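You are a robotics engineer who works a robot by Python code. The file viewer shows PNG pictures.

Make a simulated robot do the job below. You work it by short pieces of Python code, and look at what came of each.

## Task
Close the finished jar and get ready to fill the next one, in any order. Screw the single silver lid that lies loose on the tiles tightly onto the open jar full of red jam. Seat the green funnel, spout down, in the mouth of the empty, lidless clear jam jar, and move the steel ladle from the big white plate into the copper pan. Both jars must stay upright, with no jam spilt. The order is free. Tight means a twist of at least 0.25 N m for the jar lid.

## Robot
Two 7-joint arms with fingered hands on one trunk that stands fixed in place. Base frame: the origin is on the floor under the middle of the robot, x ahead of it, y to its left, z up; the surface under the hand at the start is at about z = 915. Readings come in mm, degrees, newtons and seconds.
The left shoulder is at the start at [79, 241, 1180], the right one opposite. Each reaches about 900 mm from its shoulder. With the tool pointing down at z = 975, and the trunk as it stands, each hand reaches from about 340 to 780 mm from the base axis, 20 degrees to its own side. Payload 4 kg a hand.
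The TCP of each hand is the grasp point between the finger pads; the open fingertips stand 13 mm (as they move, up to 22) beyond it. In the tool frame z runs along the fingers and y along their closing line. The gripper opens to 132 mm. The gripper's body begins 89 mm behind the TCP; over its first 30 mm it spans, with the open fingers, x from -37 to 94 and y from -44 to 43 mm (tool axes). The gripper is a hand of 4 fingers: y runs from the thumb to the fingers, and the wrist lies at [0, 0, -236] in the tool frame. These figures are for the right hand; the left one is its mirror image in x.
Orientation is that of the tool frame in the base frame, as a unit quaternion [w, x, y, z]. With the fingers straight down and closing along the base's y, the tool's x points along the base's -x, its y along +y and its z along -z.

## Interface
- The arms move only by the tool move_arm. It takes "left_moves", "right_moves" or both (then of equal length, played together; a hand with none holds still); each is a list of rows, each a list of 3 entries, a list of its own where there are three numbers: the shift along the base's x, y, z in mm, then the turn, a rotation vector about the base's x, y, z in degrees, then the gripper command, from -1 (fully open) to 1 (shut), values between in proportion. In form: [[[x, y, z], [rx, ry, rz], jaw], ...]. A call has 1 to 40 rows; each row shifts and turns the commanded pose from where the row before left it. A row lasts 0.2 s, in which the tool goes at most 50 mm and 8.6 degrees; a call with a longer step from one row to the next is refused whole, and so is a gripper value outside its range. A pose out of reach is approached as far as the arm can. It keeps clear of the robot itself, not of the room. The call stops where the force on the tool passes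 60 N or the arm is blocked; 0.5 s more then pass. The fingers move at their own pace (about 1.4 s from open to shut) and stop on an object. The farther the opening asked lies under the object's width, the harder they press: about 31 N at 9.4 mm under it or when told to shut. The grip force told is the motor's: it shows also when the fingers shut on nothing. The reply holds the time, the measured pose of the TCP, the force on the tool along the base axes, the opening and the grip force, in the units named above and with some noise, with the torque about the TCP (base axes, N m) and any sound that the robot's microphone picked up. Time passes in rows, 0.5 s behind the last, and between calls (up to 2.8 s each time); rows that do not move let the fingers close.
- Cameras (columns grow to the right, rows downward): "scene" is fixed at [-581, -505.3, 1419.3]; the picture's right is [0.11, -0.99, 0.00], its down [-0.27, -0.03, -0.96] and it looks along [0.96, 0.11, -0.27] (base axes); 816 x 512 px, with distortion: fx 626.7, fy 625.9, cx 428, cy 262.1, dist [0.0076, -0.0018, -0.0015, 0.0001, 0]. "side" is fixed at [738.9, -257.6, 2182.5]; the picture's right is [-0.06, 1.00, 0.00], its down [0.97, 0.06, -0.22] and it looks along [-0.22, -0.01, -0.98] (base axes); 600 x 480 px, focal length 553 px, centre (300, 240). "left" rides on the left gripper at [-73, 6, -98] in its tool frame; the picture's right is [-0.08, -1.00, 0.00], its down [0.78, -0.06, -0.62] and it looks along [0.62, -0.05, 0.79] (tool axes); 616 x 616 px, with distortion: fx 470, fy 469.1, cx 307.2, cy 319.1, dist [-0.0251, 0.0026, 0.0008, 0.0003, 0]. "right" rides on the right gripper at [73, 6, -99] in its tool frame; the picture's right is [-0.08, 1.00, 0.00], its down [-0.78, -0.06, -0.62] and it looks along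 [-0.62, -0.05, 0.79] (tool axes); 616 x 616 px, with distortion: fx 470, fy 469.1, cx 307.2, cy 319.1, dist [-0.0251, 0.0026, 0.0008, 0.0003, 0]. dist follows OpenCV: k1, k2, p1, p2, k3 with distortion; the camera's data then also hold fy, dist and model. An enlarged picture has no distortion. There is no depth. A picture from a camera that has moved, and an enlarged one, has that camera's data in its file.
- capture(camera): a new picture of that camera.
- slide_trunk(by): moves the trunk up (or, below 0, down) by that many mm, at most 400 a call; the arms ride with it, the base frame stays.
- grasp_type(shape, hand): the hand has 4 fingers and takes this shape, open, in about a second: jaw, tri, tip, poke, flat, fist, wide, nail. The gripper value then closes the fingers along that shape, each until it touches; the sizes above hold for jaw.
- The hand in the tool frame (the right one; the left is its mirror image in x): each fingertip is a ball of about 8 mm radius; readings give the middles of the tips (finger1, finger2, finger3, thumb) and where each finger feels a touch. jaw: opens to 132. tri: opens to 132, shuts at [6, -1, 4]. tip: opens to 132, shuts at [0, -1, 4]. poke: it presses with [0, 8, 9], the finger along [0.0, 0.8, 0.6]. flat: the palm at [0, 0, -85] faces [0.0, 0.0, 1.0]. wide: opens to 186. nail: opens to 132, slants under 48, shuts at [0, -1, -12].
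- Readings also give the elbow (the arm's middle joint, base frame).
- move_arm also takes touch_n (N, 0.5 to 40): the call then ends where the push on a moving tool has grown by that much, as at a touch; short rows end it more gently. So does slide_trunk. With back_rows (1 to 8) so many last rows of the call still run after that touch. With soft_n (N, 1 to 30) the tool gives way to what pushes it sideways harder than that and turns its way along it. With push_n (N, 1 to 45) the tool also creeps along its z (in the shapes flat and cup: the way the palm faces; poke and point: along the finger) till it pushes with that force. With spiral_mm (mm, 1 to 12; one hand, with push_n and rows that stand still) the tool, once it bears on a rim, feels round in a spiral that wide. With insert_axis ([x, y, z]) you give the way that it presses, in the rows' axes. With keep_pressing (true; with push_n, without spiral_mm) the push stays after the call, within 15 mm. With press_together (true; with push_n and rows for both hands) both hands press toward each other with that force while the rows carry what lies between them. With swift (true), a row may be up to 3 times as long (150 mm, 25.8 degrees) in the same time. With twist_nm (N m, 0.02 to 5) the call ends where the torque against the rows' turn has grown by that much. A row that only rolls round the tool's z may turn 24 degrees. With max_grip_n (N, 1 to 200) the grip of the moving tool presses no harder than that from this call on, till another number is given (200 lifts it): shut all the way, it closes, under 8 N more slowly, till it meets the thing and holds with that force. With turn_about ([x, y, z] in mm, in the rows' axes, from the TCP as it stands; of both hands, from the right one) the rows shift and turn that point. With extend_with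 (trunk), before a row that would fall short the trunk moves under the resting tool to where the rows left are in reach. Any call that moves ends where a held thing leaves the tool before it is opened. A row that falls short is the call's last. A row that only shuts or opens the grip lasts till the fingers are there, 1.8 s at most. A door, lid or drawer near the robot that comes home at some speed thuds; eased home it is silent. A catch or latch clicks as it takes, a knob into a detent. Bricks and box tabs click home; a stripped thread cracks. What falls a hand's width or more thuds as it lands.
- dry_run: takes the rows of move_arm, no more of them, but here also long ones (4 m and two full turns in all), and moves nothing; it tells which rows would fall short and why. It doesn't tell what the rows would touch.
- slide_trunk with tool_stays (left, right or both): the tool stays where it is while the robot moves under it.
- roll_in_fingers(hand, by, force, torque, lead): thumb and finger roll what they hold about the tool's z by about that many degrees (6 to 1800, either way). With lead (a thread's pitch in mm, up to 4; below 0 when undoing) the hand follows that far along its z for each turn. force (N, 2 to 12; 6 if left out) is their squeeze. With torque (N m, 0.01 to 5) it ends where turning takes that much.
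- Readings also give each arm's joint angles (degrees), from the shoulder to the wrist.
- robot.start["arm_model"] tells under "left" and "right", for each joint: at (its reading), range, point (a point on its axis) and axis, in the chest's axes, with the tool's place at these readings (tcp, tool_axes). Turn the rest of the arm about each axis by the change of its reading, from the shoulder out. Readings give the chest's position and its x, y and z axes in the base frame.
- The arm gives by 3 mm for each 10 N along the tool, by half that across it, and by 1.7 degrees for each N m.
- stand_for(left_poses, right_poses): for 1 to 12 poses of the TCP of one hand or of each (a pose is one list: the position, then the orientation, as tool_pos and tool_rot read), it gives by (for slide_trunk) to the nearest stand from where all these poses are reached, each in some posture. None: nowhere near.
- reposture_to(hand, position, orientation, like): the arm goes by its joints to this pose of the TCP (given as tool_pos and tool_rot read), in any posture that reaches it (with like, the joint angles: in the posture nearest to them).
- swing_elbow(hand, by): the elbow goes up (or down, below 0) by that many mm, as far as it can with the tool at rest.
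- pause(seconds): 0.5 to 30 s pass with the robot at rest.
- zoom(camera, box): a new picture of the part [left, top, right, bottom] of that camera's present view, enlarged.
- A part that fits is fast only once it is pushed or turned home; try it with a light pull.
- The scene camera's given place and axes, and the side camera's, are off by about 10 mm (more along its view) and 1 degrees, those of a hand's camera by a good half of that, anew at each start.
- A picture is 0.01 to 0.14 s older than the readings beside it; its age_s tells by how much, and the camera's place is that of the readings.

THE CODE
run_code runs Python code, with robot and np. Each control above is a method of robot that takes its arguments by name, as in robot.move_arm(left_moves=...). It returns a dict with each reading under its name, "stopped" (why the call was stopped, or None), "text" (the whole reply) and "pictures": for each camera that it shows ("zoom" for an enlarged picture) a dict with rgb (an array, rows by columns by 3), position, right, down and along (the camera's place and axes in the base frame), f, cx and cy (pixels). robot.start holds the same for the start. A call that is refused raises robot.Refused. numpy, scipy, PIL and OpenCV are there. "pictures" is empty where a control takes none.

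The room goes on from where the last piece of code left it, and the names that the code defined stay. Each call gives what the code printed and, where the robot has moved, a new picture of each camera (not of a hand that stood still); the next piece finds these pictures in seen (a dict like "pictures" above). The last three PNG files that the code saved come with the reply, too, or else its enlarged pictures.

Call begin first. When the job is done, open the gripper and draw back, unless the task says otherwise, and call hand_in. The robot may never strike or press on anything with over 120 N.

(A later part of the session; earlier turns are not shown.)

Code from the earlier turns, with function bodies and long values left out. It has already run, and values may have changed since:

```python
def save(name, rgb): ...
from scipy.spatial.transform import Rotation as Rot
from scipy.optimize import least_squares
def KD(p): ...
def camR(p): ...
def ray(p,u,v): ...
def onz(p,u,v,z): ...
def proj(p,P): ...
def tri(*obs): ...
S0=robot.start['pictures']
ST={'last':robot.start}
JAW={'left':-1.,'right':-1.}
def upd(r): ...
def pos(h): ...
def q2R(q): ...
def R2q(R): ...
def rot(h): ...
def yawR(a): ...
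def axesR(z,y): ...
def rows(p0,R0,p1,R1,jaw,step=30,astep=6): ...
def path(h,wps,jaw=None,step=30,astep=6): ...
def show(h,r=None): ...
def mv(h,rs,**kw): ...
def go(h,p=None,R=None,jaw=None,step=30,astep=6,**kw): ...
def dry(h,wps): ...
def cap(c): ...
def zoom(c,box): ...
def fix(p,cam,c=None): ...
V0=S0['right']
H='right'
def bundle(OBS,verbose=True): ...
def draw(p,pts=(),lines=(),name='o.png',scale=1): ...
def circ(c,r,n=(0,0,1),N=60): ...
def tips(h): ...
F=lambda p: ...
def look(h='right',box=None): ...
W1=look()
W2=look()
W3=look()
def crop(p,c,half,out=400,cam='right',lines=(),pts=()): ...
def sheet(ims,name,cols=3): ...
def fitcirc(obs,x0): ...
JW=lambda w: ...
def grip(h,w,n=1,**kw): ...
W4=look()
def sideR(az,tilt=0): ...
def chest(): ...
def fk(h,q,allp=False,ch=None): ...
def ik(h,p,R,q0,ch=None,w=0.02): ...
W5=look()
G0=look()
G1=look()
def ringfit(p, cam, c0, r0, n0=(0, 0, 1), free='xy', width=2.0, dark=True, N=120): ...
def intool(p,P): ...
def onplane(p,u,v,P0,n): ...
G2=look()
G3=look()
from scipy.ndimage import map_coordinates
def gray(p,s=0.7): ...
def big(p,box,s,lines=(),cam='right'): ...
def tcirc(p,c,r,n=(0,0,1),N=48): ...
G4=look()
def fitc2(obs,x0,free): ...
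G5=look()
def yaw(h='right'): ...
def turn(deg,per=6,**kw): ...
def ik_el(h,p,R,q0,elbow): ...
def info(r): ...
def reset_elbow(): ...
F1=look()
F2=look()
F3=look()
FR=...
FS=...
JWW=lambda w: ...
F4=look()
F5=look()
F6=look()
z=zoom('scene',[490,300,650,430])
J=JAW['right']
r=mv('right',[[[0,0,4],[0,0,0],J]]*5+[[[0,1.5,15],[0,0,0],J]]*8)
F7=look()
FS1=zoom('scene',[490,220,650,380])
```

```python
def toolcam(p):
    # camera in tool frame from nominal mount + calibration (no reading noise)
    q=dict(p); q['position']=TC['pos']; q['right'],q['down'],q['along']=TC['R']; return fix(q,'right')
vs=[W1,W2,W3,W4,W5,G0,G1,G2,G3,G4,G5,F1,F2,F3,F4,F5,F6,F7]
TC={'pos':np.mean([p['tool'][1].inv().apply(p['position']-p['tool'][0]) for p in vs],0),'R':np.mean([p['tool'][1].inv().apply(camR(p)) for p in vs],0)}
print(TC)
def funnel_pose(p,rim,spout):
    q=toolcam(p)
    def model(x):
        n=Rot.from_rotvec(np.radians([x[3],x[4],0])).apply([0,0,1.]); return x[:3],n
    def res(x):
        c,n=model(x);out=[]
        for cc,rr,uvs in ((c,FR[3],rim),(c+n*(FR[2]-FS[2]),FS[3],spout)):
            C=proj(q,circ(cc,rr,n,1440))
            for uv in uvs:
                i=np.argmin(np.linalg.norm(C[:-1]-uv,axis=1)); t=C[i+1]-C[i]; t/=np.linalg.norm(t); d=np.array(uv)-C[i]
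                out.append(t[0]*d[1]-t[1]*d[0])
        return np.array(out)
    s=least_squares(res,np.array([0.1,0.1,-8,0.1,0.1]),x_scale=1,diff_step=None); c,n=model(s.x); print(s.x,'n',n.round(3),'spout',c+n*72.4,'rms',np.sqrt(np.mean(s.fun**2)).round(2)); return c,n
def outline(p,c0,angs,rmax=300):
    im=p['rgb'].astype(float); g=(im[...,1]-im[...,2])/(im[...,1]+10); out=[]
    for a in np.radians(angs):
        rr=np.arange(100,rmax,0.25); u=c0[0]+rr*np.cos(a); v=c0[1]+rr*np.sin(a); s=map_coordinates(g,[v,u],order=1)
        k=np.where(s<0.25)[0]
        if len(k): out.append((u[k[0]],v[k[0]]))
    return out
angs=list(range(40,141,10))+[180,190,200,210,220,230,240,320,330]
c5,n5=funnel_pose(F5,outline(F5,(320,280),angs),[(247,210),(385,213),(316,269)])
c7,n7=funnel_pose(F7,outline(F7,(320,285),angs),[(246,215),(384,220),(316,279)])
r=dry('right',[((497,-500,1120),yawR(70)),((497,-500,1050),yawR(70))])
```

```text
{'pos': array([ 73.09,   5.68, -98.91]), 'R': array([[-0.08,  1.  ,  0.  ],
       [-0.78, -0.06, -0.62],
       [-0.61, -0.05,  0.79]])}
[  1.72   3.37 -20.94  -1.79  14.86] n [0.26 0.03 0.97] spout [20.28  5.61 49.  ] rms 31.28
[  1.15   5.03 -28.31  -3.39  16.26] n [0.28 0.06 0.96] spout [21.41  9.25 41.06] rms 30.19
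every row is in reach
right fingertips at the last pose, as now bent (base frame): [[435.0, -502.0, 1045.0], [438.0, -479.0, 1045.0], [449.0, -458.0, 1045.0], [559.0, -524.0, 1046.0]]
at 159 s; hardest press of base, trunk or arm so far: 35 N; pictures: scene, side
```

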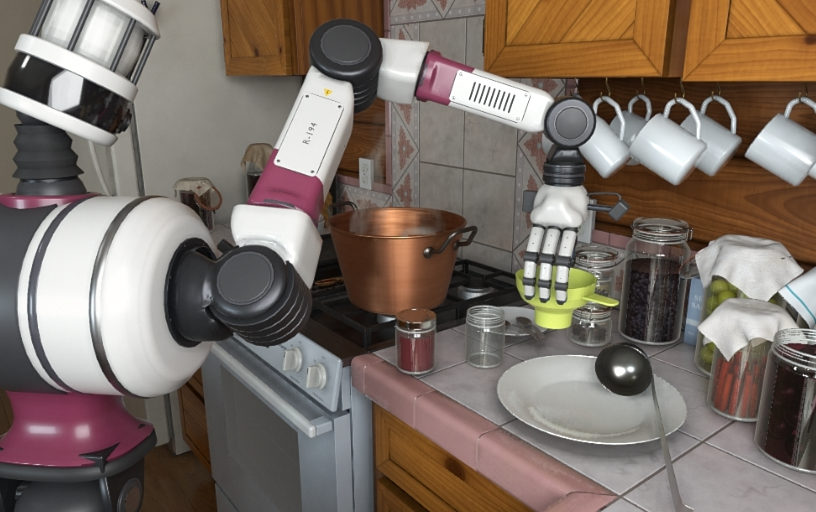

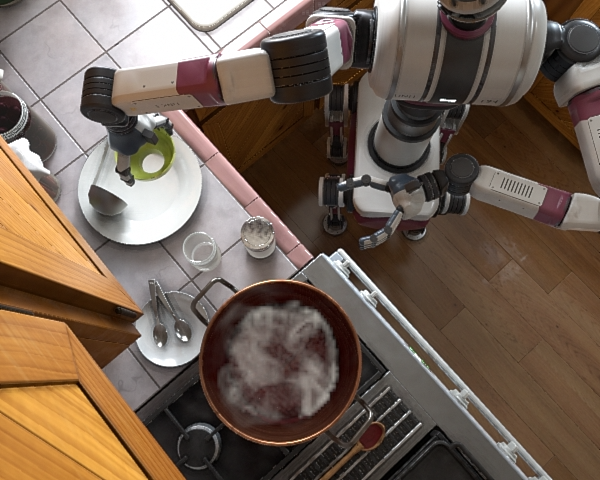

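```python
def outline(p,c0,angs,rmax=300):
    im=p['rgb'].astype(float); g=(im[...,1]-im[...,2])/(im[...,1]+10); out=[]
    for a in np.radians(angs):
        rr=np.arange(170,rmax,0.25); u=c0[0]+rr*np.cos(a); v=c0[1]+rr*np.sin(a); s=map_coordinates(g,[v,u],order=1)
        k=np.where(s<0.22)[0]
        if len(k): out.append((u[k[0]],v[k[0]]))
    return out
angs=list(range(40,141,10))+[180,190,200,210,220,230,240,250,320,330]
print(np.array(outline(F7,(320,285),angs)).round(0).tolist())
c5,n5=funnel_pose(F5,outline(F5,(320,280),angs),[(247,210),(385,213),(316,269)])
c7,n7=funnel_pose(F7,outline(F7,(320,285),angs),[(246,215),(384,220),(316,279)])
r=go('right',(497,-500,1120),yawR(70),step=15)
F8=look(); print(info(r))
c8,n8=funnel_pose(F8,outline(F8,(320,285),angs),[(246,215),(384,220),(316,279)])
FS2=zoom('scene',[410,220,570,380]); save('b.png',FS2['rgb']); FL2=cap('left'); save('c.png',FL2['rgb'])
```

```text
[[525.0, 457.0], [490.0, 488.0], [362.0, 523.0], [320.0, 492.0], [284.0, 491.0], [243.0, 495.0], [210.0, 475.0], [173.0, 460.0], [140.0, 436.0], [61.0, 285.0], [69.0, 241.0], [88.0, 201.0], [117.0, 168.0], [149.0, 142.0], [183.0, 122.0], [218.0, 108.0], [252.0, 98.0], [488.0, 144.0], [518.0, 171.0]]
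[  2.64   0.69 -10.09   0.06   0.26] n [ 0. -0.  1.] spout [ 2.97  0.61 62.31] rms 0.7
[ -0.14  -0.36 -16.98  -4.59   0.01] n [0.   0.08 1.  ] spout [-0.13  5.43 55.19] rms 8.34
right t 162.2 pos [ 498.  -501.9 1120.9] x [-0.35 -0.94  0.01] z [-0.   -0.01 -1.  ] F [-0.1, 0.5, 0.6] T [0.0, 0.06, 0.01] w 106.3 gf 10.7 
   q [137.0, -8.0, -66.5, 86.4, -132.2, 79.4, -45.6] elbow [350.9, -220.8, 1394.2] stopped None
    {'right_touch': [[21.2, 51.9, 4.6], [1.2, 57.7, 0.1], [-22.4, 54.4, 4.0], [-0.9, -58.8, -6.7]]}
["right joints allow a turn about the tool's z of: [230.0, -140.0]"]
[  0.21   0.32 -19.19  -0.37  -0.17] n [-0.    0.01  1.  ] spout [-0.    0.79 53.2 ] rms 13.98
at 163 s; hardest press of base, trunk or arm so far: 35 N; pictures: scene, right, side, b.png, c.png
```

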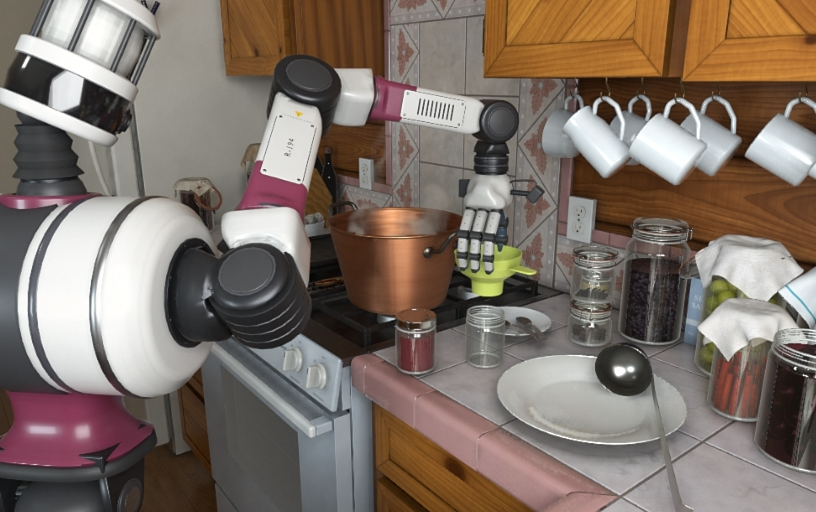

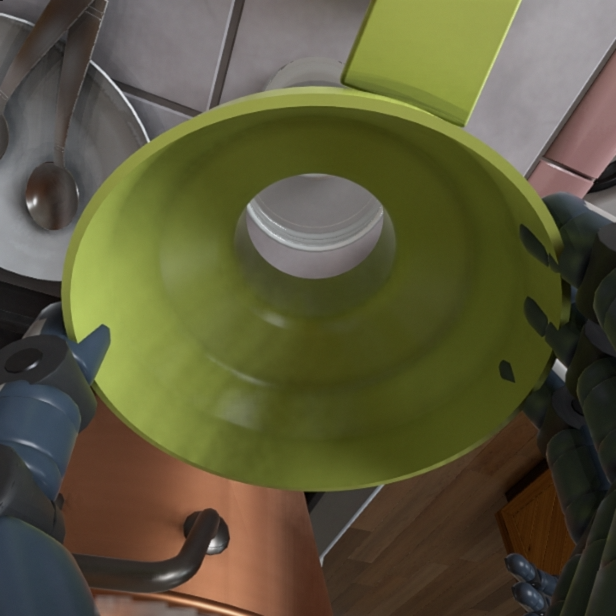

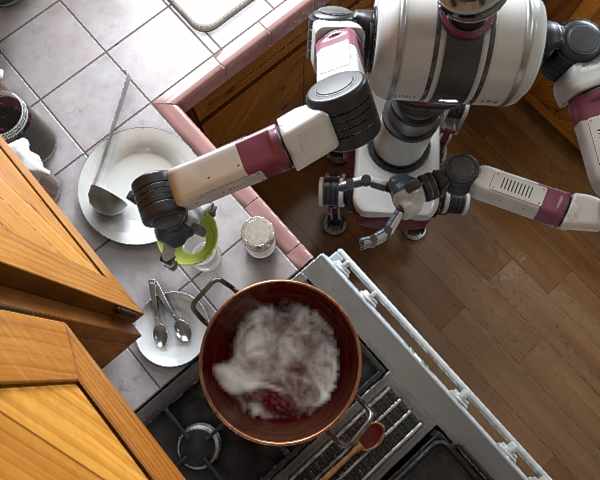

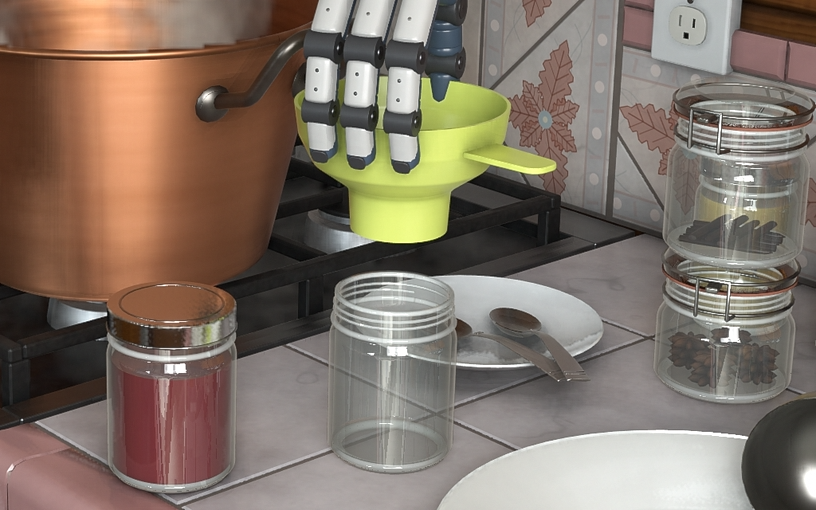

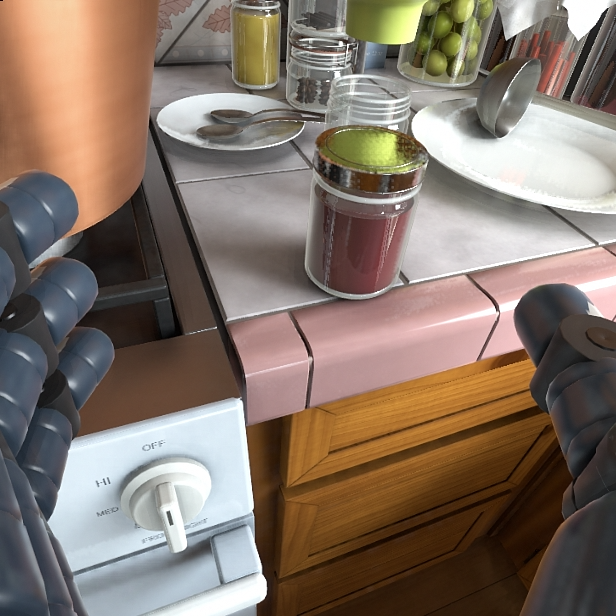

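```python
def outline(p,c0,angs,rmax=300):
    im=p['rgb'].astype(float); g=np.minimum((im[...,1]-im[...,2])/(im[...,1]+10)-0.2,(im[...,1]-im[...,0])/(im[...,1]+10)+0.02); out=[]
    for a in np.radians(angs):
        rr=np.arange(170,rmax,0.25); u=c0[0]+rr*np.cos(a); v=c0[1]+rr*np.sin(a); s=map_coordinates(g,[v,u],order=1)
        k=np.where(s<0)[0]
        if len(k): out.append((u[k[0]],v[k[0]]))
    return out
c5,n5=funnel_pose(F5,outline(F5,(320,280),angs),[(247,210),(385,213),(316,269)])
c8,n8=funnel_pose(F8,outline(F8,(320,285),angs),[(246,215),(384,220),(316,279)])
sp=c8+n8*72.4
tgt=np.array([497.3,-499.6,1024])-yawR(70).apply(sp); print(tgt)
r=go('right',tgt,yawR(70),step=6,touch_n=2)
F9=look()
FS3=zoom('scene',[420,255,556,375]); save('b.png',FS3['rgb']); FL3=zoom('left',[290,0,450,160]); save('c.png',FL3['rgb'])
```

```text
[ 2.67  0.68 -9.91  0.2   0.25] n [ 0. -0.  1.] spout [ 2.98  0.42 62.48] rms 0.85
[ -0.82  -0.91 -10.45  -0.57  -0.36] n [-0.01  0.01  1.  ] spout [-1.27 -0.2  61.95] rms 1.45
[ 496.68 -500.72 1085.95]
right t 164.6 pos [ 497.8 -500.2 1085.4] x [-0.35 -0.94  0.  ] z [-0.  0. -1.] F [-0.1, -0.4, 0.1] T [-0.02, -0.02, 0.0] w 106.3 gf 10.7 
   q [135.0, -7.9, -64.6, 89.4, -129.9, 75.5, -47.2] elbow [355.4, -219.8, 1384.7] stopped None
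    {'right_touch': [[20.2, 51.9, 4.7], [1.7, 58.6, -0.2], [-22.1, 53.9, 4.1], [-1.3, -59.2, -7.1]]}
at 165 s; hardest press of base, trunk or arm so far: 35 N; pictures: scene, right, side, b.png, c.png
```

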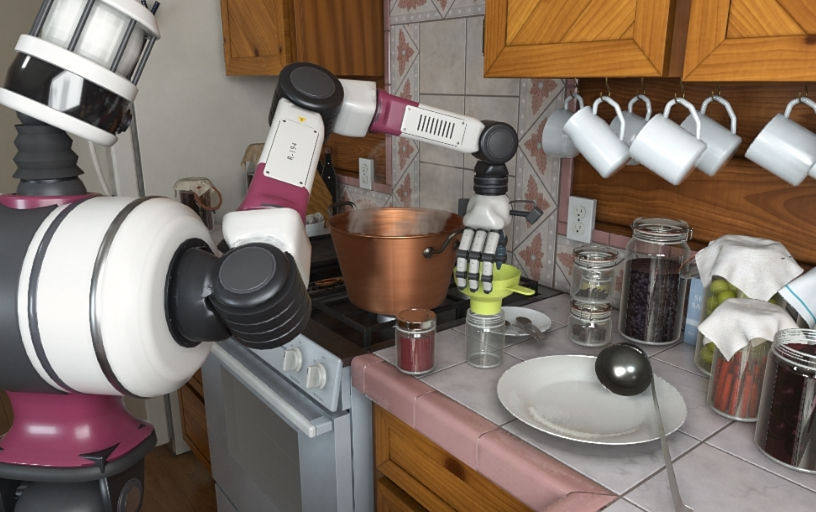

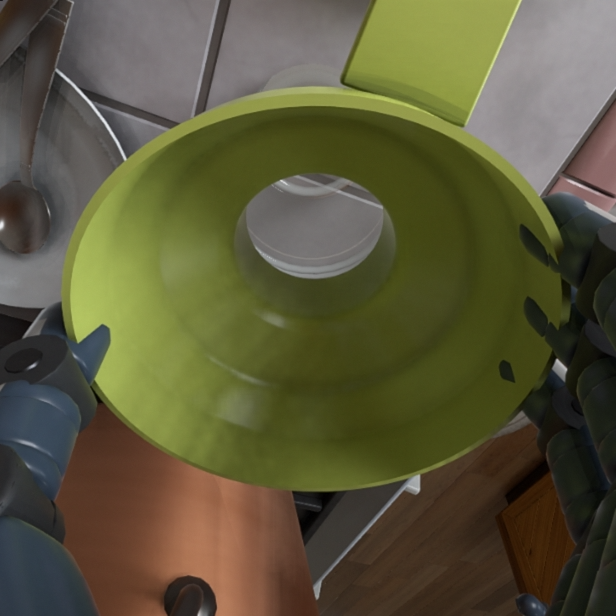

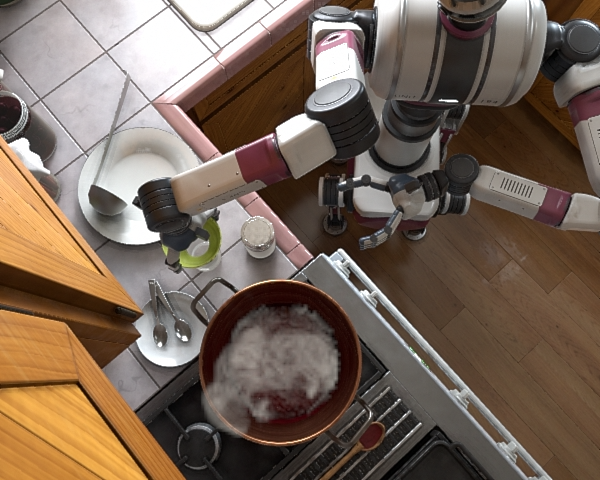

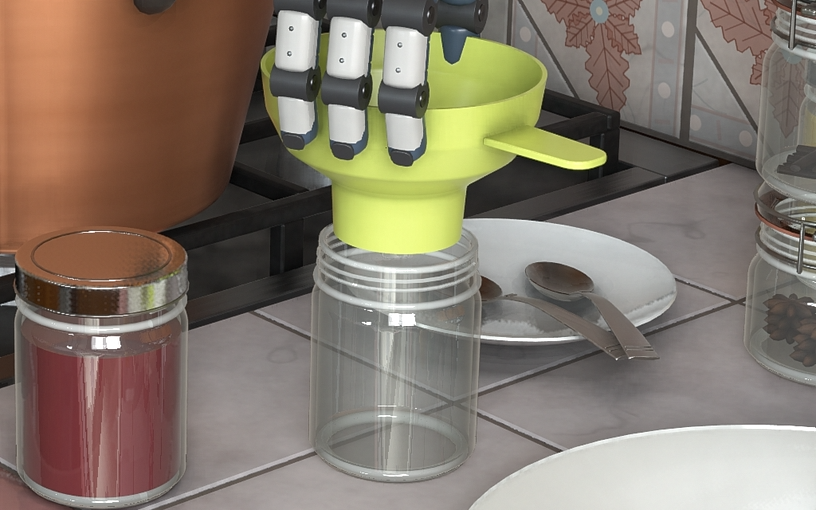

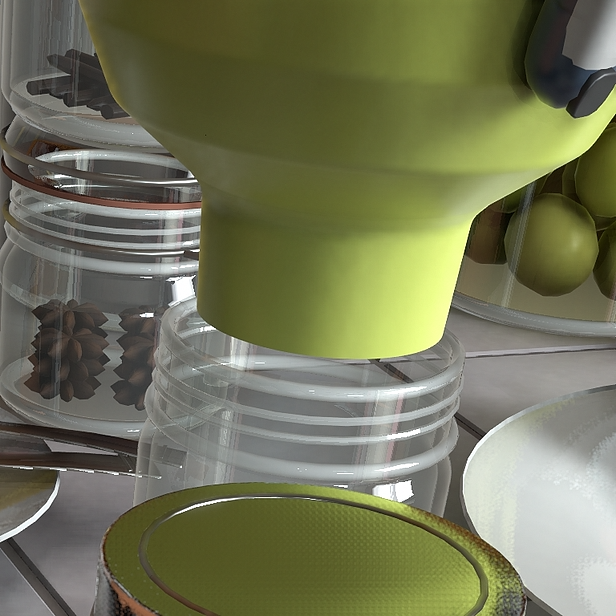

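```python
r=mv('right',[[[0.8,0.3,-3],[0,0,0],J]]+[[[0,0,-3],[0,0,0],J]]*8,touch_n=2)
if not r['stopped']: r=mv('right',[[[0,0,-1.2],[0,0,0],J]]*16,touch_n=2)
F10=look(); print(ST['last']['right_mean force'],info(r))
FS3=zoom('scene',[420,255,556,375]); save('b.png',FS3['rgb']); FL3=zoom('left',[290,0,450,160]); save('c.png',FL3['rgb'])
```

```text
right t 167.4 pos [ 497.8 -499.4 1058.3] x [-0.35 -0.94  0.  ] z [-0.  0. -1.] F [0.2, 0.7, 0.2] T [0.02, 0.05, -0.01] w 106.3 gf 10.7 
   q [133.2, -7.8, -63.1, 91.2, -128.1, 72.5, -48.2] elbow [365.4, -218.9, 1374.4] stopped None
    {'right_touch': [[21.5, 51.8, 5.6], [0.7, 59.0, 0.9], [-21.8, 54.0, 4.2], [-0.3, -58.8, -7.2]]}
right t 168.8 pos [ 498.2 -499.7 1056.5] x [-0.35 -0.94  0.  ] z [-0.  0. -1.] F [-0.3, -0.3, 0.9] T [-0.02, -0.03, 0.03] w 106.2 gf 10.6 
   q [133.0, -7.6, -63.0, 91.4, -127.9, 72.2, -48.4] elbow [363.7, -221.8, 1372.3] stopped stopped in row 5 (right hand): the force on the tool changed by as much as was asked; the commanded pose now lies on the row's line, as far along as the tool got
    {'right_touch': [[21.2, 51.3, 5.5], [1.2, 56.9, 1.2], [-21.4, 53.7, 4.2], [-1.6, -58.9, -6.7]]}
[-0.06, -0.54, 0.57] ["right joints allow a turn about the tool's z of: [230.0, -140.0]"]
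at 169 s; hardest press of base, trunk or arm so far: 35 N; pictures: scene, right, side, b.png, c.png
```

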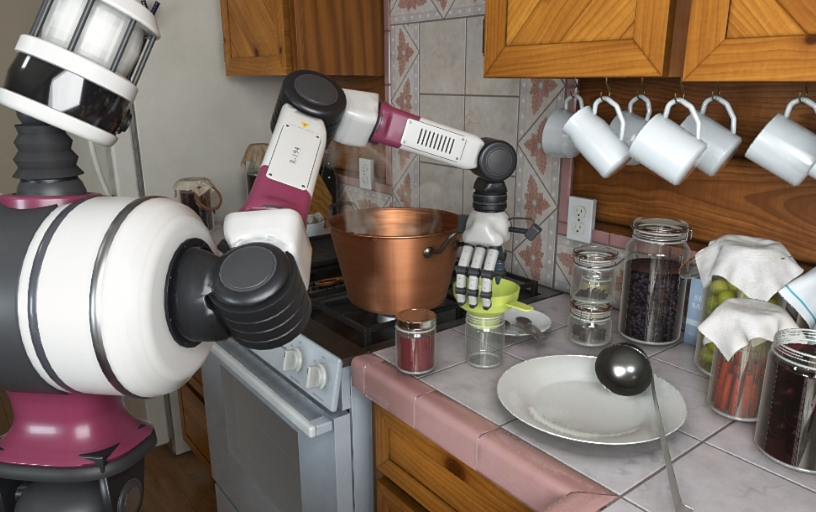

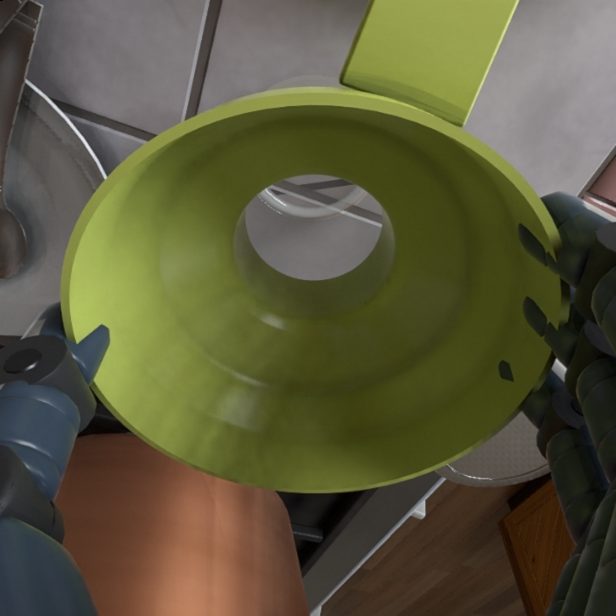

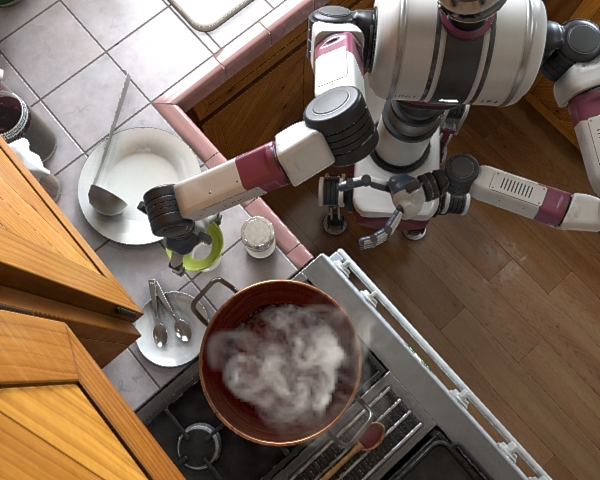

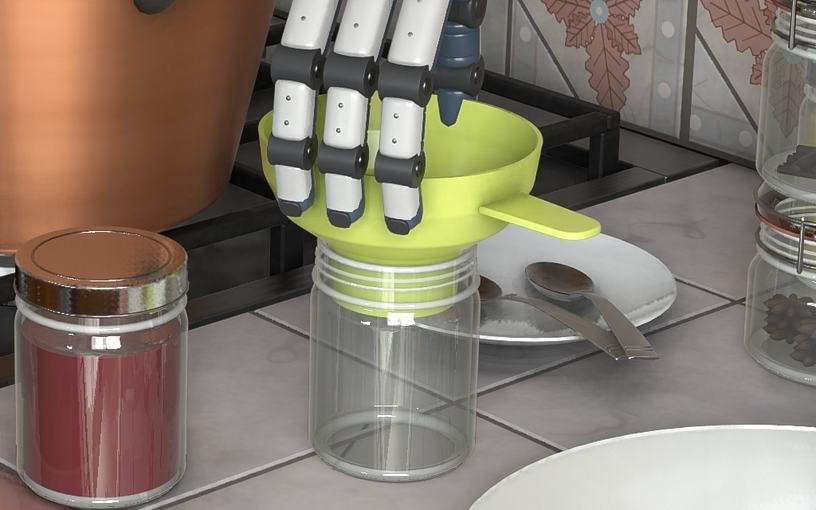

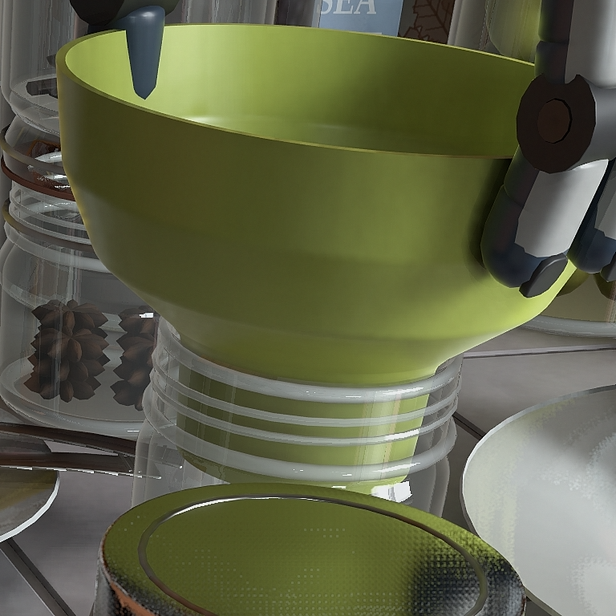

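```python
r=mv('right',[[[0,0,0],[0,0,0],JWW(122)]]*2)
r=mv('right',[[[0,0,0],[0,0,0],JWW(145)]]*2); print(r['right_fingertips'])
J=JAW['right']
r=mv('right',[[[0,0,6],[0,0,0],J]]*5+[[[-4,-2,12],[0,0,0],J]]*4)
F11=look()
FS3=zoom('scene',[420,255,556,375]); save('b.png',FS3['rgb']); FL3=zoom('left',[290,0,450,160]); save('c.png',FL3['rgb'])
```

```text
right t 170.7 pos [ 498.4 -499.6 1056.3] x [-0.35 -0.94  0.  ] z [-0.  0. -1.] F [0.1, 0.4, 0.5] T [-0.06, 0.02, 0.02] w 123.0 gf 0.0 
   q [133.0, -7.7, -63.0, 91.4, -127.9, 72.1, -48.4] elbow [363.2, -219.8, 1373.6] stopped None
right t 171.9 pos [ 498.4 -499.6 1056.3] x [-0.35 -0.94  0.  ] z [-0.  0. -1.] F [0.2, 1.1, 0.2] T [0.0, -0.02, -0.05] w 144.8 gf 0.1 
   q [133.0, -7.7, -63.0, 91.4, -127.9, 72.1, -48.4] elbow [363.2, -219.8, 1373.6] stopped None
[[22.9, 80.3, 2.4], [0.1, 80.9, 1.5], [-22.4, 81.1, 0.8], [-0.4, -81.6, -0.1]]
right t 174.2 pos [ 481.5 -508.7 1133.3] x [-0.35 -0.94  0.  ] z [-0.  0. -1.] F [0.0, 0.1, -0.2] T [-0.01, 0.01, 0.02] w 144.8 gf 0.1 
   q [138.8, -7.4, -68.0, 87.3, -133.4, 80.6, -47.5] elbow [341.3, -226.9, 1402.7] stopped None
at 175 s; hardest press of base, trunk or arm so far: 35 N; pictures: scene, right, side, b.png, c.png
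```

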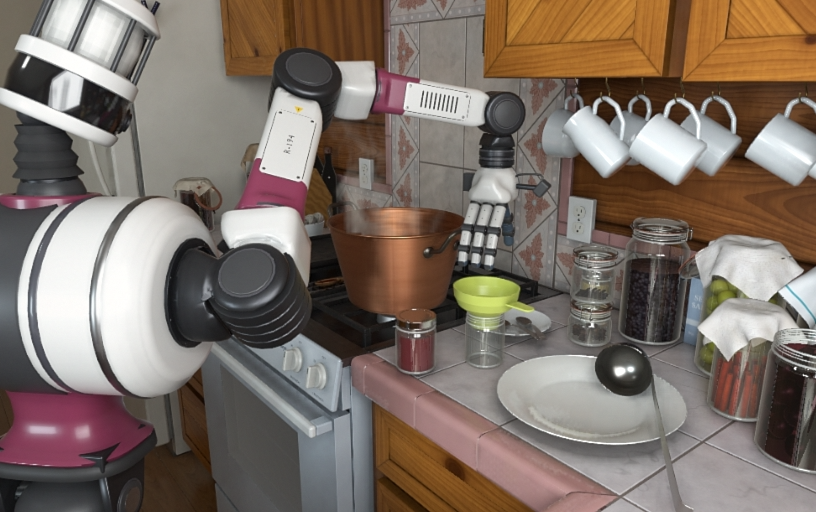

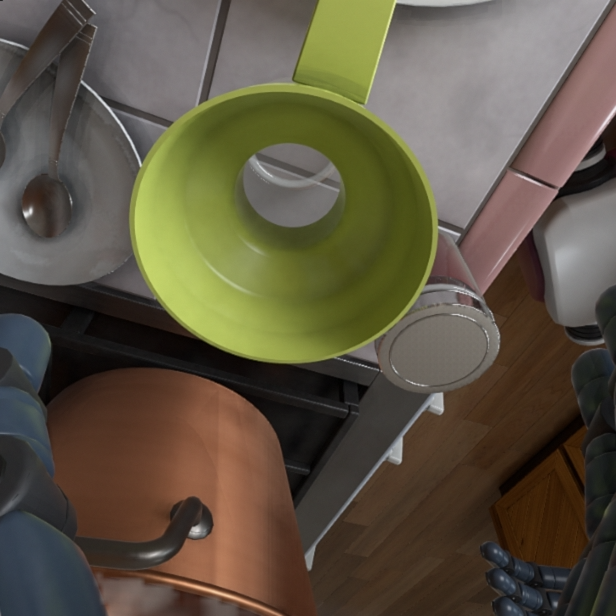

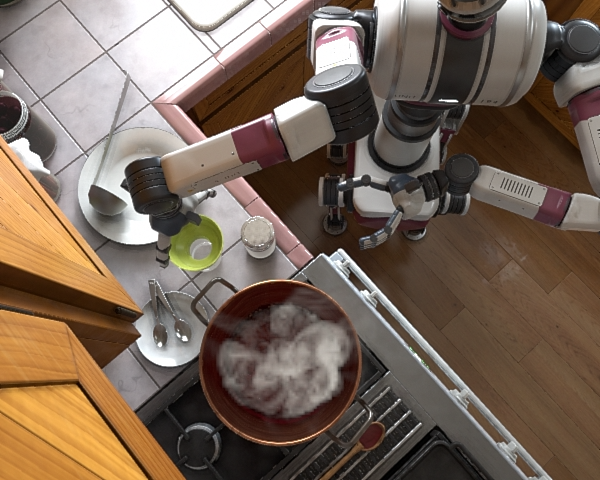

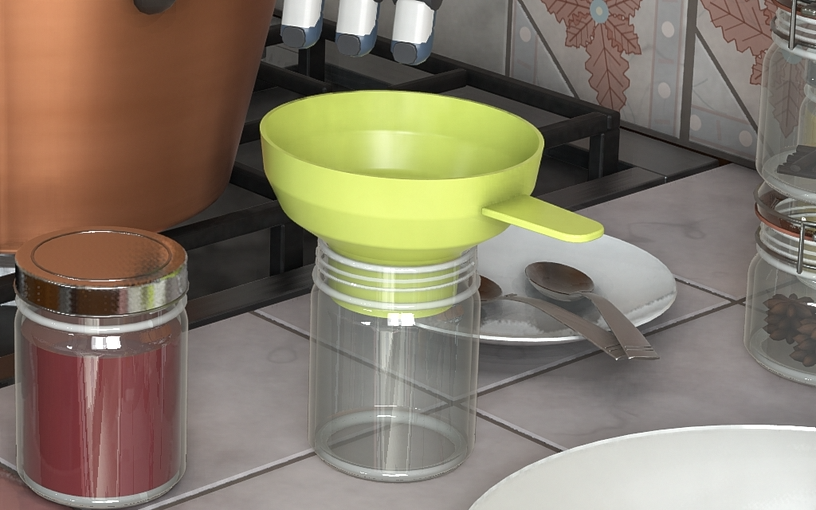

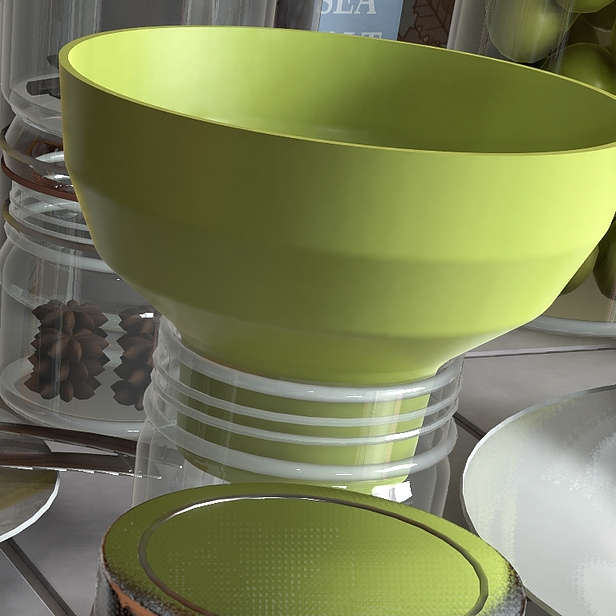

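```python
r=go('right',(400,-520,1170),yawR(40),step=20)
PZ=zoom('scene',[300,160,560,340]); PS=zoom('side',[170,255,400,460])
PANR=fitc2([(PZ,'scene',[(114,178),(513,176),(310,222),(310,131)]),(S0['side'],'side',[(199,361),(362,361),(281,279),(281,444)]),(V0,H,[(383,400),(480,474),(530,296)])],[730,-297,1137,150],[0,1,2,3])
PANB=fitc2([(PZ,'scene',[(178,397),(455,395),(320,441)])],[PANR[0],PANR[1],965,108],[2,3])
for z in (1000,1020,1040,1060): pass
L=[circ(PANR[:3],PANR[3]),circ(PANB[:3],PANB[3])]
draw(fix(PZ,'scene'),[],L,'a.png'); draw(fix(PS,'side'),[],L+[circ([PANR[0],PANR[1],1040],124)],'b.png')
draw(fix(V0,'right'),[],L+[circ([PANR[0],PANR[1],1040],124)],'c.png',1.5)
print('mug',tri((fix(S0['scene'],'scene'),612,168),(fix(V0,H),135,545)),tri((fix(S0['scene'],'scene'),560,150),(fix(V0,H),200,590)))
```

```text
right t 176.2 pos [ 401.  -518.6 1173. ] x [-0.77 -0.64 -0.  ] z [ 0.01 -0.   -1.  ] F [-0.8, -0.1, -0.1] T [-0.01, 0.03, -0.02] w 144.8 gf 0.1 
   q [141.9, -10.4, -79.0, 97.5, -133.9, 84.0, -30.2] elbow [322.1, -208.8, 1419.3] stopped None
[ 720.2  -298.86 1135.24  150.05] rms 1.73
[ 720.2  -298.86  958.24  108.9 ] rms 1.43
mug (array([ 837.66, -759.39, 1240.89]), [4.4, 4.4]) (array([ 833.53, -655.85, 1286.97]), [10.6, 10.6])
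at 176 s; hardest press of base, trunk or arm so far: 35 N; pictures: scene, right, side, a.png, b.png, c.png
```

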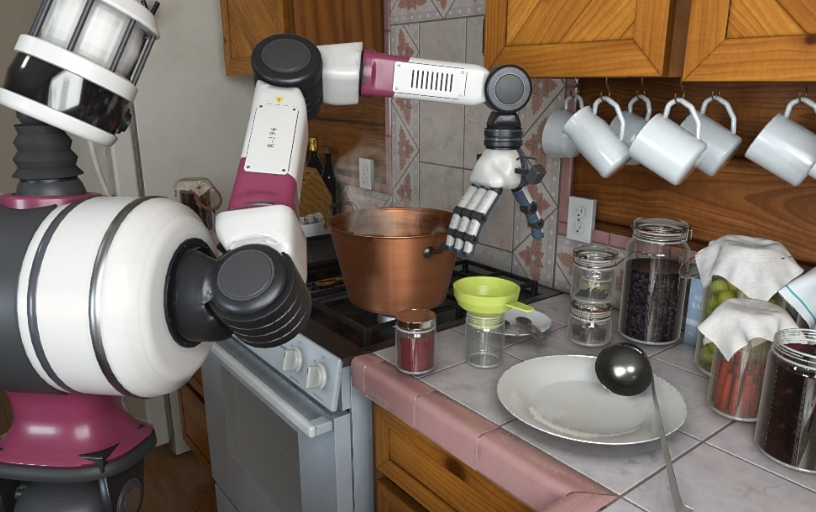

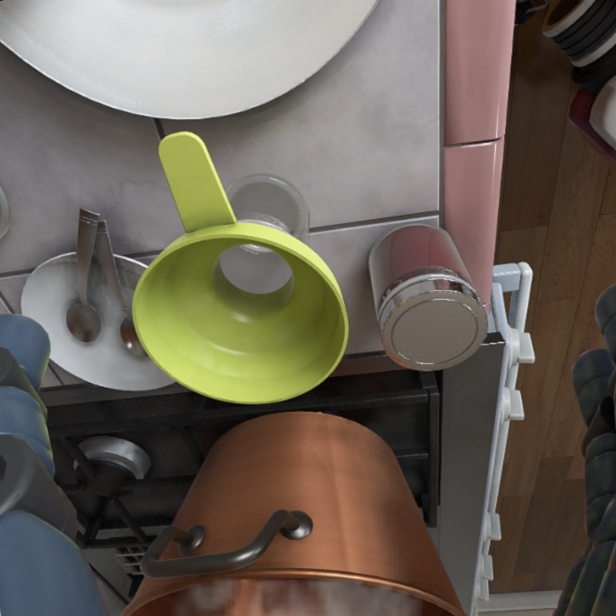

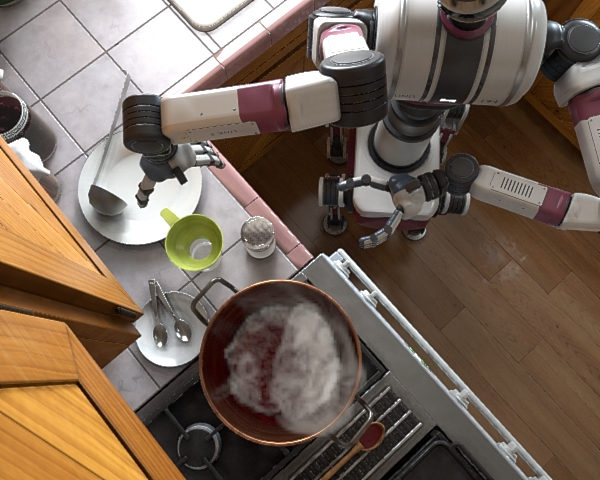

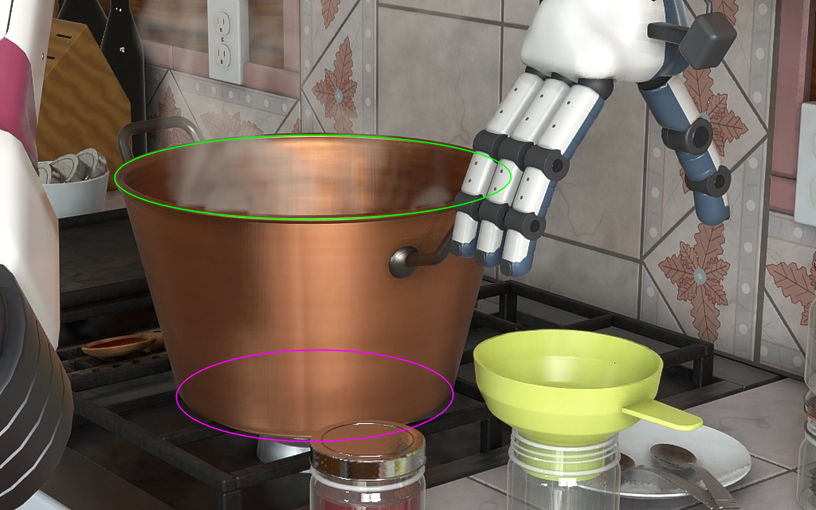

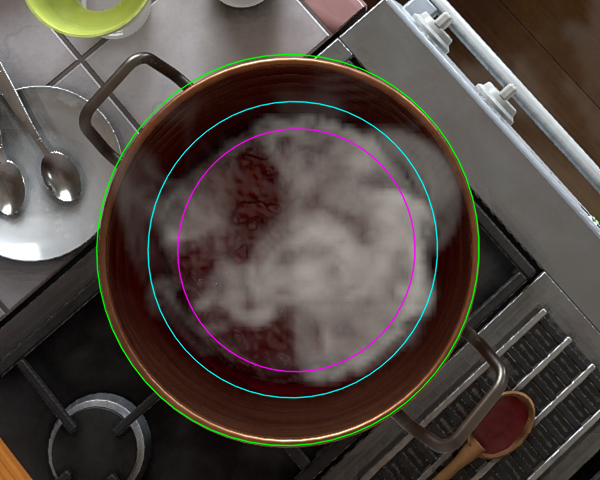

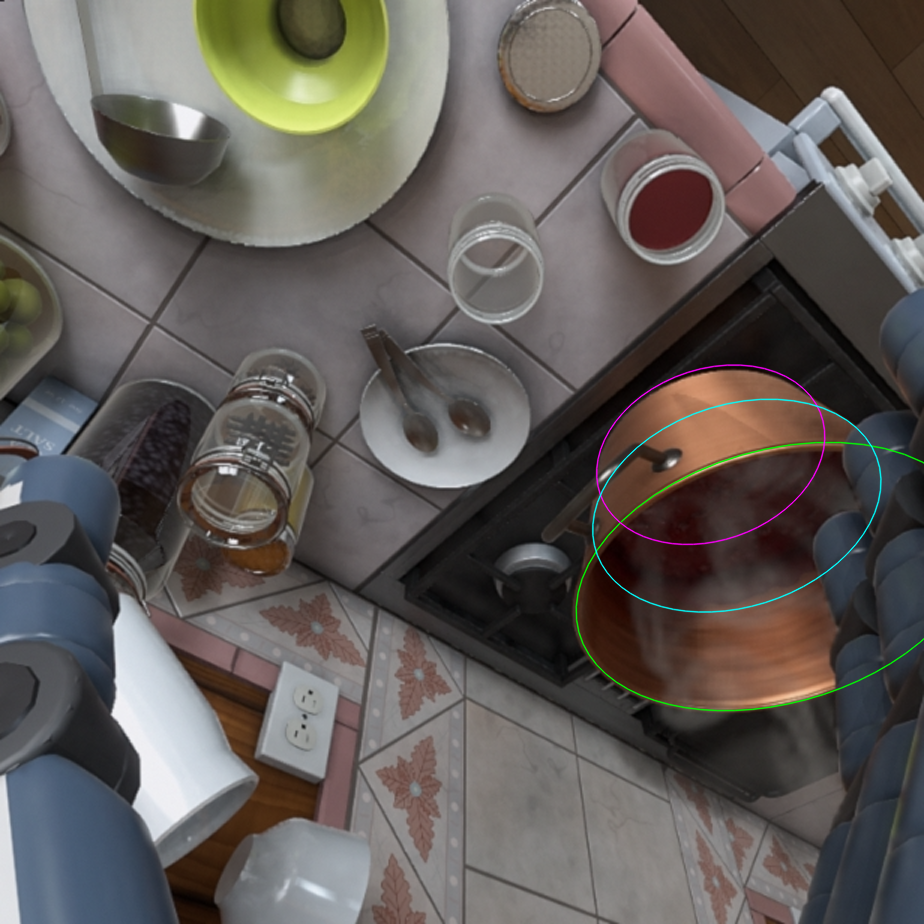

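```python
Jc=np.array([362,-768.1,965.8]); Ec=np.array([58.9,-732.5,945.])
e=(Ec-Jc)/np.linalg.norm(Ec-Jc); b=np.array([0.11,0.99,0.07]); b-=e*(b@e); b/=np.linalg.norm(b)
RG=Rot.from_matrix(np.c_[e,b,np.cross(e,b)]); SG=248
PG=Jc+SG*e-4.5*np.cross(e,b); print(PG,RG.as_matrix())
PC=PANR[:2]
def ladR(phi,el,roll=90):
    u=np.array([np.cos(np.radians(phi)),np.sin(np.radians(phi)),0]); z=np.array([0,0,1.])
    e=u*np.cos(np.radians(el))+z*np.sin(np.radians(el)); up=-u*np.sin(np.radians(el))+z*np.cos(np.radians(el)); s=np.cross(u,z)
    b=s*np.cos(np.radians(roll))+up*np.sin(np.radians(roll))
    return Rot.from_matrix(np.c_[e,b,np.cross(e,b)])
BOWL=np.array([-SG,45,4.5])
def tcp_for(bowl,R): return np.array(bowl,float)-R.apply(BOWL)
print(ladR(173.3,0,0).as_matrix())
for phi in (110,130,150):
    u=np.array([np.cos(np.radians(phi)),np.sin(np.radians(phi))])
    print('phi',phi)
    q=np.array(ST['last']['right_joint angles'])
    wps=[(PG+[0,0,100],RG),(PG,RG),(PG+[0,0,150],RG),((230,-600,1220),ladR(170,15,0)),((380,-430,1300),ladR((170+phi)/2,20,45))]
    for bowl,el in (((*(PC-20*u),1200),25),((*(PC-20*u),1110),45),((*(PC-20*u),1008),50)):
        R=ladR(phi,el); wps.append((tcp_for(bowl,R),R))
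    for p,R in wps:
        q,err=ik('right',np.array(p,float),R,q,w=0.05); P=fk('right',q,True)[2]
        print(np.round(p),'bowl',np.round(np.array(p)+R.apply(BOWL)),q.round(0),round(err,1),'el',P[3].round(0),'wr',P[5].round(0))
```

```text
[ 115.92 -739.52  953.41] [[-0.99  0.11  0.08]
 [ 0.12  0.99  0.06]
 [-0.07  0.07 -1.  ]]
[[-0.99  0.12  0.  ]
 [ 0.12  0.99  0.  ]
 [ 0.    0.   -1.  ]]
phi 110
[ 116. -740. 1053.] bowl [ 367. -723. 1069.] [ 148.   39.  -99.   86. -131.   75.  -24.] 0.0 el [ 231. -479. 1377.] wr [  98. -754. 1289.]
[ 116. -740.  953.] bowl [ 367. -723.  969.] [ 145.   45.  -89.   89. -127.   63.  -27.] 0.0 el [ 226. -506. 1342.] wr [  98. -754. 1189.]
[ 116. -740. 1103.] bowl [ 367. -723. 1119.] [ 151.   36. -103.   82. -134.   81.  -22.] 0.0 el [ 225. -468. 1393.] wr [  98. -754. 1339.]
[ 230 -600 1220] bowl [ 473. -597. 1151.] [ 133.    5. -105.   92. -142.   96.   -7.] 0.0 el [ 346. -303. 1387.] wr [ 290. -611. 1448.]
[ 380 -430 1300] bowl [ 589. -559. 1242.] [ 167.    5.  -68.   90. -131.  115.   71.] 0.1 el [ 205. -299. 1494.] wr [ 316. -595. 1457.]
[ 639.  -90. 1264.] bowl [ 727. -318. 1200.] [170. -23.  -1. 125. -16.  61.  56.] 5.7 el [ 198. -108. 1473.] wr [ 421. -175. 1257.]
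[ 652. -125. 1254.] bowl [ 727. -318. 1110.] [168. -11.  -0. 125. -19.  58.  67.] 0.0 el [ 216. -173. 1487.] wr [ 430. -205. 1254.]
[ 656. -137. 1169.] bowl [ 727. -318. 1008.] [154.  -9.  -1. 126. -17.  71.  64.] 0.0 el [ 286. -187. 1449.] wr [ 434. -218. 1169.]
phi 130
[ 116. -740. 1053.] bowl [ 367. -723. 1069.] [ 148.   39.  -99.   86. -131.   75.  -24.] 0.0 el [ 231. -479. 1377.] wr [  98. -754. 1289.]
[ 116. -740.  953.] bowl [ 367. -723.  969.] [ 145.   45.  -89.   89. -127.   63.  -27.] 0.0 el [ 226. -506. 1342.] wr [  98. -754. 1189.]
[ 116. -740. 1103.] bowl [ 367. -723. 1119.] [ 151.   36. -103.   82. -134.   81.  -22.] 0.0 el [ 225. -468. 1393.] wr [  98. -754. 1339.]
[ 230 -600 1220] bowl [ 473. -597. 1151.] [ 133.    5. -105.   92. -142.   96.   -7.] 0.0 el [ 346. -303. 1387.] wr [ 290. -611. 1448.]
[ 380 -430 1300] bowl [ 608. -521. 1242.] [ 170.   10.  -59.   85. -139.  115.   71.] 0.2 el [ 189. -329. 1493.] wr [ 346. -603. 1457.]
[ 573. -130. 1264.] bowl [ 733. -314. 1200.] [169. -18. -19. 132. -49.  84.  66.] 0.2 el [ 206. -147. 1484.] wr [ 392. -282. 1264.]
[ 596. -158. 1254.] bowl [ 733. -314. 1110.] [165.  -9. -19. 127. -53.  81.  82.] 0.0 el [ 229. -196. 1485.] wr [ 415. -310. 1254.]
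[ 605. -169. 1169.] bowl [ 733. -314. 1008.] [152.  -4. -18. 126. -51.  87.  75.] 0.0 el [ 297. -225. 1445.] wr [ 424. -320. 1169.]
phi 150
[ 116. -740. 1053.] bowl [ 367. -723. 1069.] [ 148.   39.  -99.   86. -131.   75.  -24.] 0.0 el [ 231. -479. 1377.] wr [  98. -754. 1289.]
[ 116. -740.  953.] bowl [ 367. -723.  969.] [ 145.   45.  -89.   89. -127.   63.  -27.] 0.0 el [ 226. -506. 1342.] wr [  98. -754. 1189.]
[ 116. -740. 1103.] bowl [ 367. -723. 1119.] [ 151.   36. -103.   82. -134.   81.  -22.] 0.0 el [ 225. -468. 1393.] wr [  98. -754. 1339.]
[ 230 -600 1220] bowl [ 473. -597. 1151.] [ 133.    5. -105.   92. -142.   96.   -7.] 0.0 el [ 346. -303. 1387.] wr [ 290. -611. 1448.]
[ 380 -430 1300] bowl [ 620. -480. 1242.] [ 170.   13.  -53.   81. -145.  115.   68.] 10.7 el [ 190. -342. 1489.] wr [ 373. -600. 1456.]
[ 524. -191. 1264.] bowl [ 738. -309. 1200.] [167.   4. -27. 122. -84.  92.  64.] 0.1 el [ 218. -276. 1492.] wr [ 406. -396. 1264.]
[ 556. -209. 1254.] bowl [ 738. -309. 1110.] [162.   7. -26. 115. -84.  92.  85.] 0.0 el [ 244. -295. 1476.] wr [ 438. -414. 1254.]
[ 567. -216. 1169.] bowl [ 738. -309. 1008.] [150.  11. -24. 114. -84.  93.  79.] 0.0 el [ 299. -321. 1431.] wr [ 449. -420. 1169.]
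at 176 s; hardest press of base, trunk or arm so far: 35 N; pictures: none, as the robot has not moved
```

```python
wl=[((450,-60,1150),sideR(-60,8)),((580,50,1290),sideR(-62,5))]
r=dry('left',wl)
if r.get('every row is in reach') is not None or 'every row' in r['text']:
    r=mv('left',path('left',wl,step=25)); print(info(r))
r=upd(robot.grasp_type(shape='jaw',hand='right')); JAW['right']=-1
wr=[((230,-660,1150),yawR(10)),(PG+[0,0,90],RG)]
r=dry('right',wr)
r=mv('right',path('right',wr,jaw=JW(60),step=25),max_grip_n=200); print(info(r))
K1=look()
draw(fix(K1,'right'),tips('right'),[np.array([Jc,Ec])+RG.apply([0,0,-8]),np.array([Jc,Ec])+RG.apply([0,0,8])],'a.png',1.5)
```

```text
every row is in reach
left fingertips at the last pose, as now bent (base frame): [[640.0, 73.0, 1313.0], [639.0, 74.0, 1290.0], [637.0, 76.0, 1267.0], [524.0, 14.0, 1290.0]]
left t 179.7 pos [ 578.7   48.9 1290.6] x [-0.04  0.08 -1.  ] z [ 0.47 -0.88 -0.09] F [0.5, -0.3, -0.3] T [0.02, 0.02, 0.01] w 110.8 gf 0.1 
   q [138.3, 52.4, 61.1, 113.8, 15.9, -7.9, 8.2] elbow [256.9, 498.2, 1321.3] stopped None
["left joints allow a turn about the tool's z of: [260.0, -210.0]"]
every row is in reach
right fingertips at the last pose, as now bent (base frame): [[101.0, -662.0, 1041.0], [124.0, -666.0, 1042.0], [147.0, -668.0, 1044.0], [107.0, -816.0, 1033.0]]
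right t 184.5 pos [ 113.3 -738.9 1041.9] x [-0.99  0.11 -0.07] z [ 0.08  0.07 -0.99] F [-0.5, 0.7, 0.6] T [-0.01, 0.01, 0.04] w 59.8 gf 0.0 
   q [148.6, 39.5, -97.7, 86.3, -131.4, 73.5, -23.9] elbow [229.9, -480.9, 1376.1] stopped None
["right joints allow a turn about the tool's z of: [210.0, -160.0]"]
at 185 s; hardest press of base, trunk or arm so far: 35 N; pictures: scene, right, left, side, a.png
```

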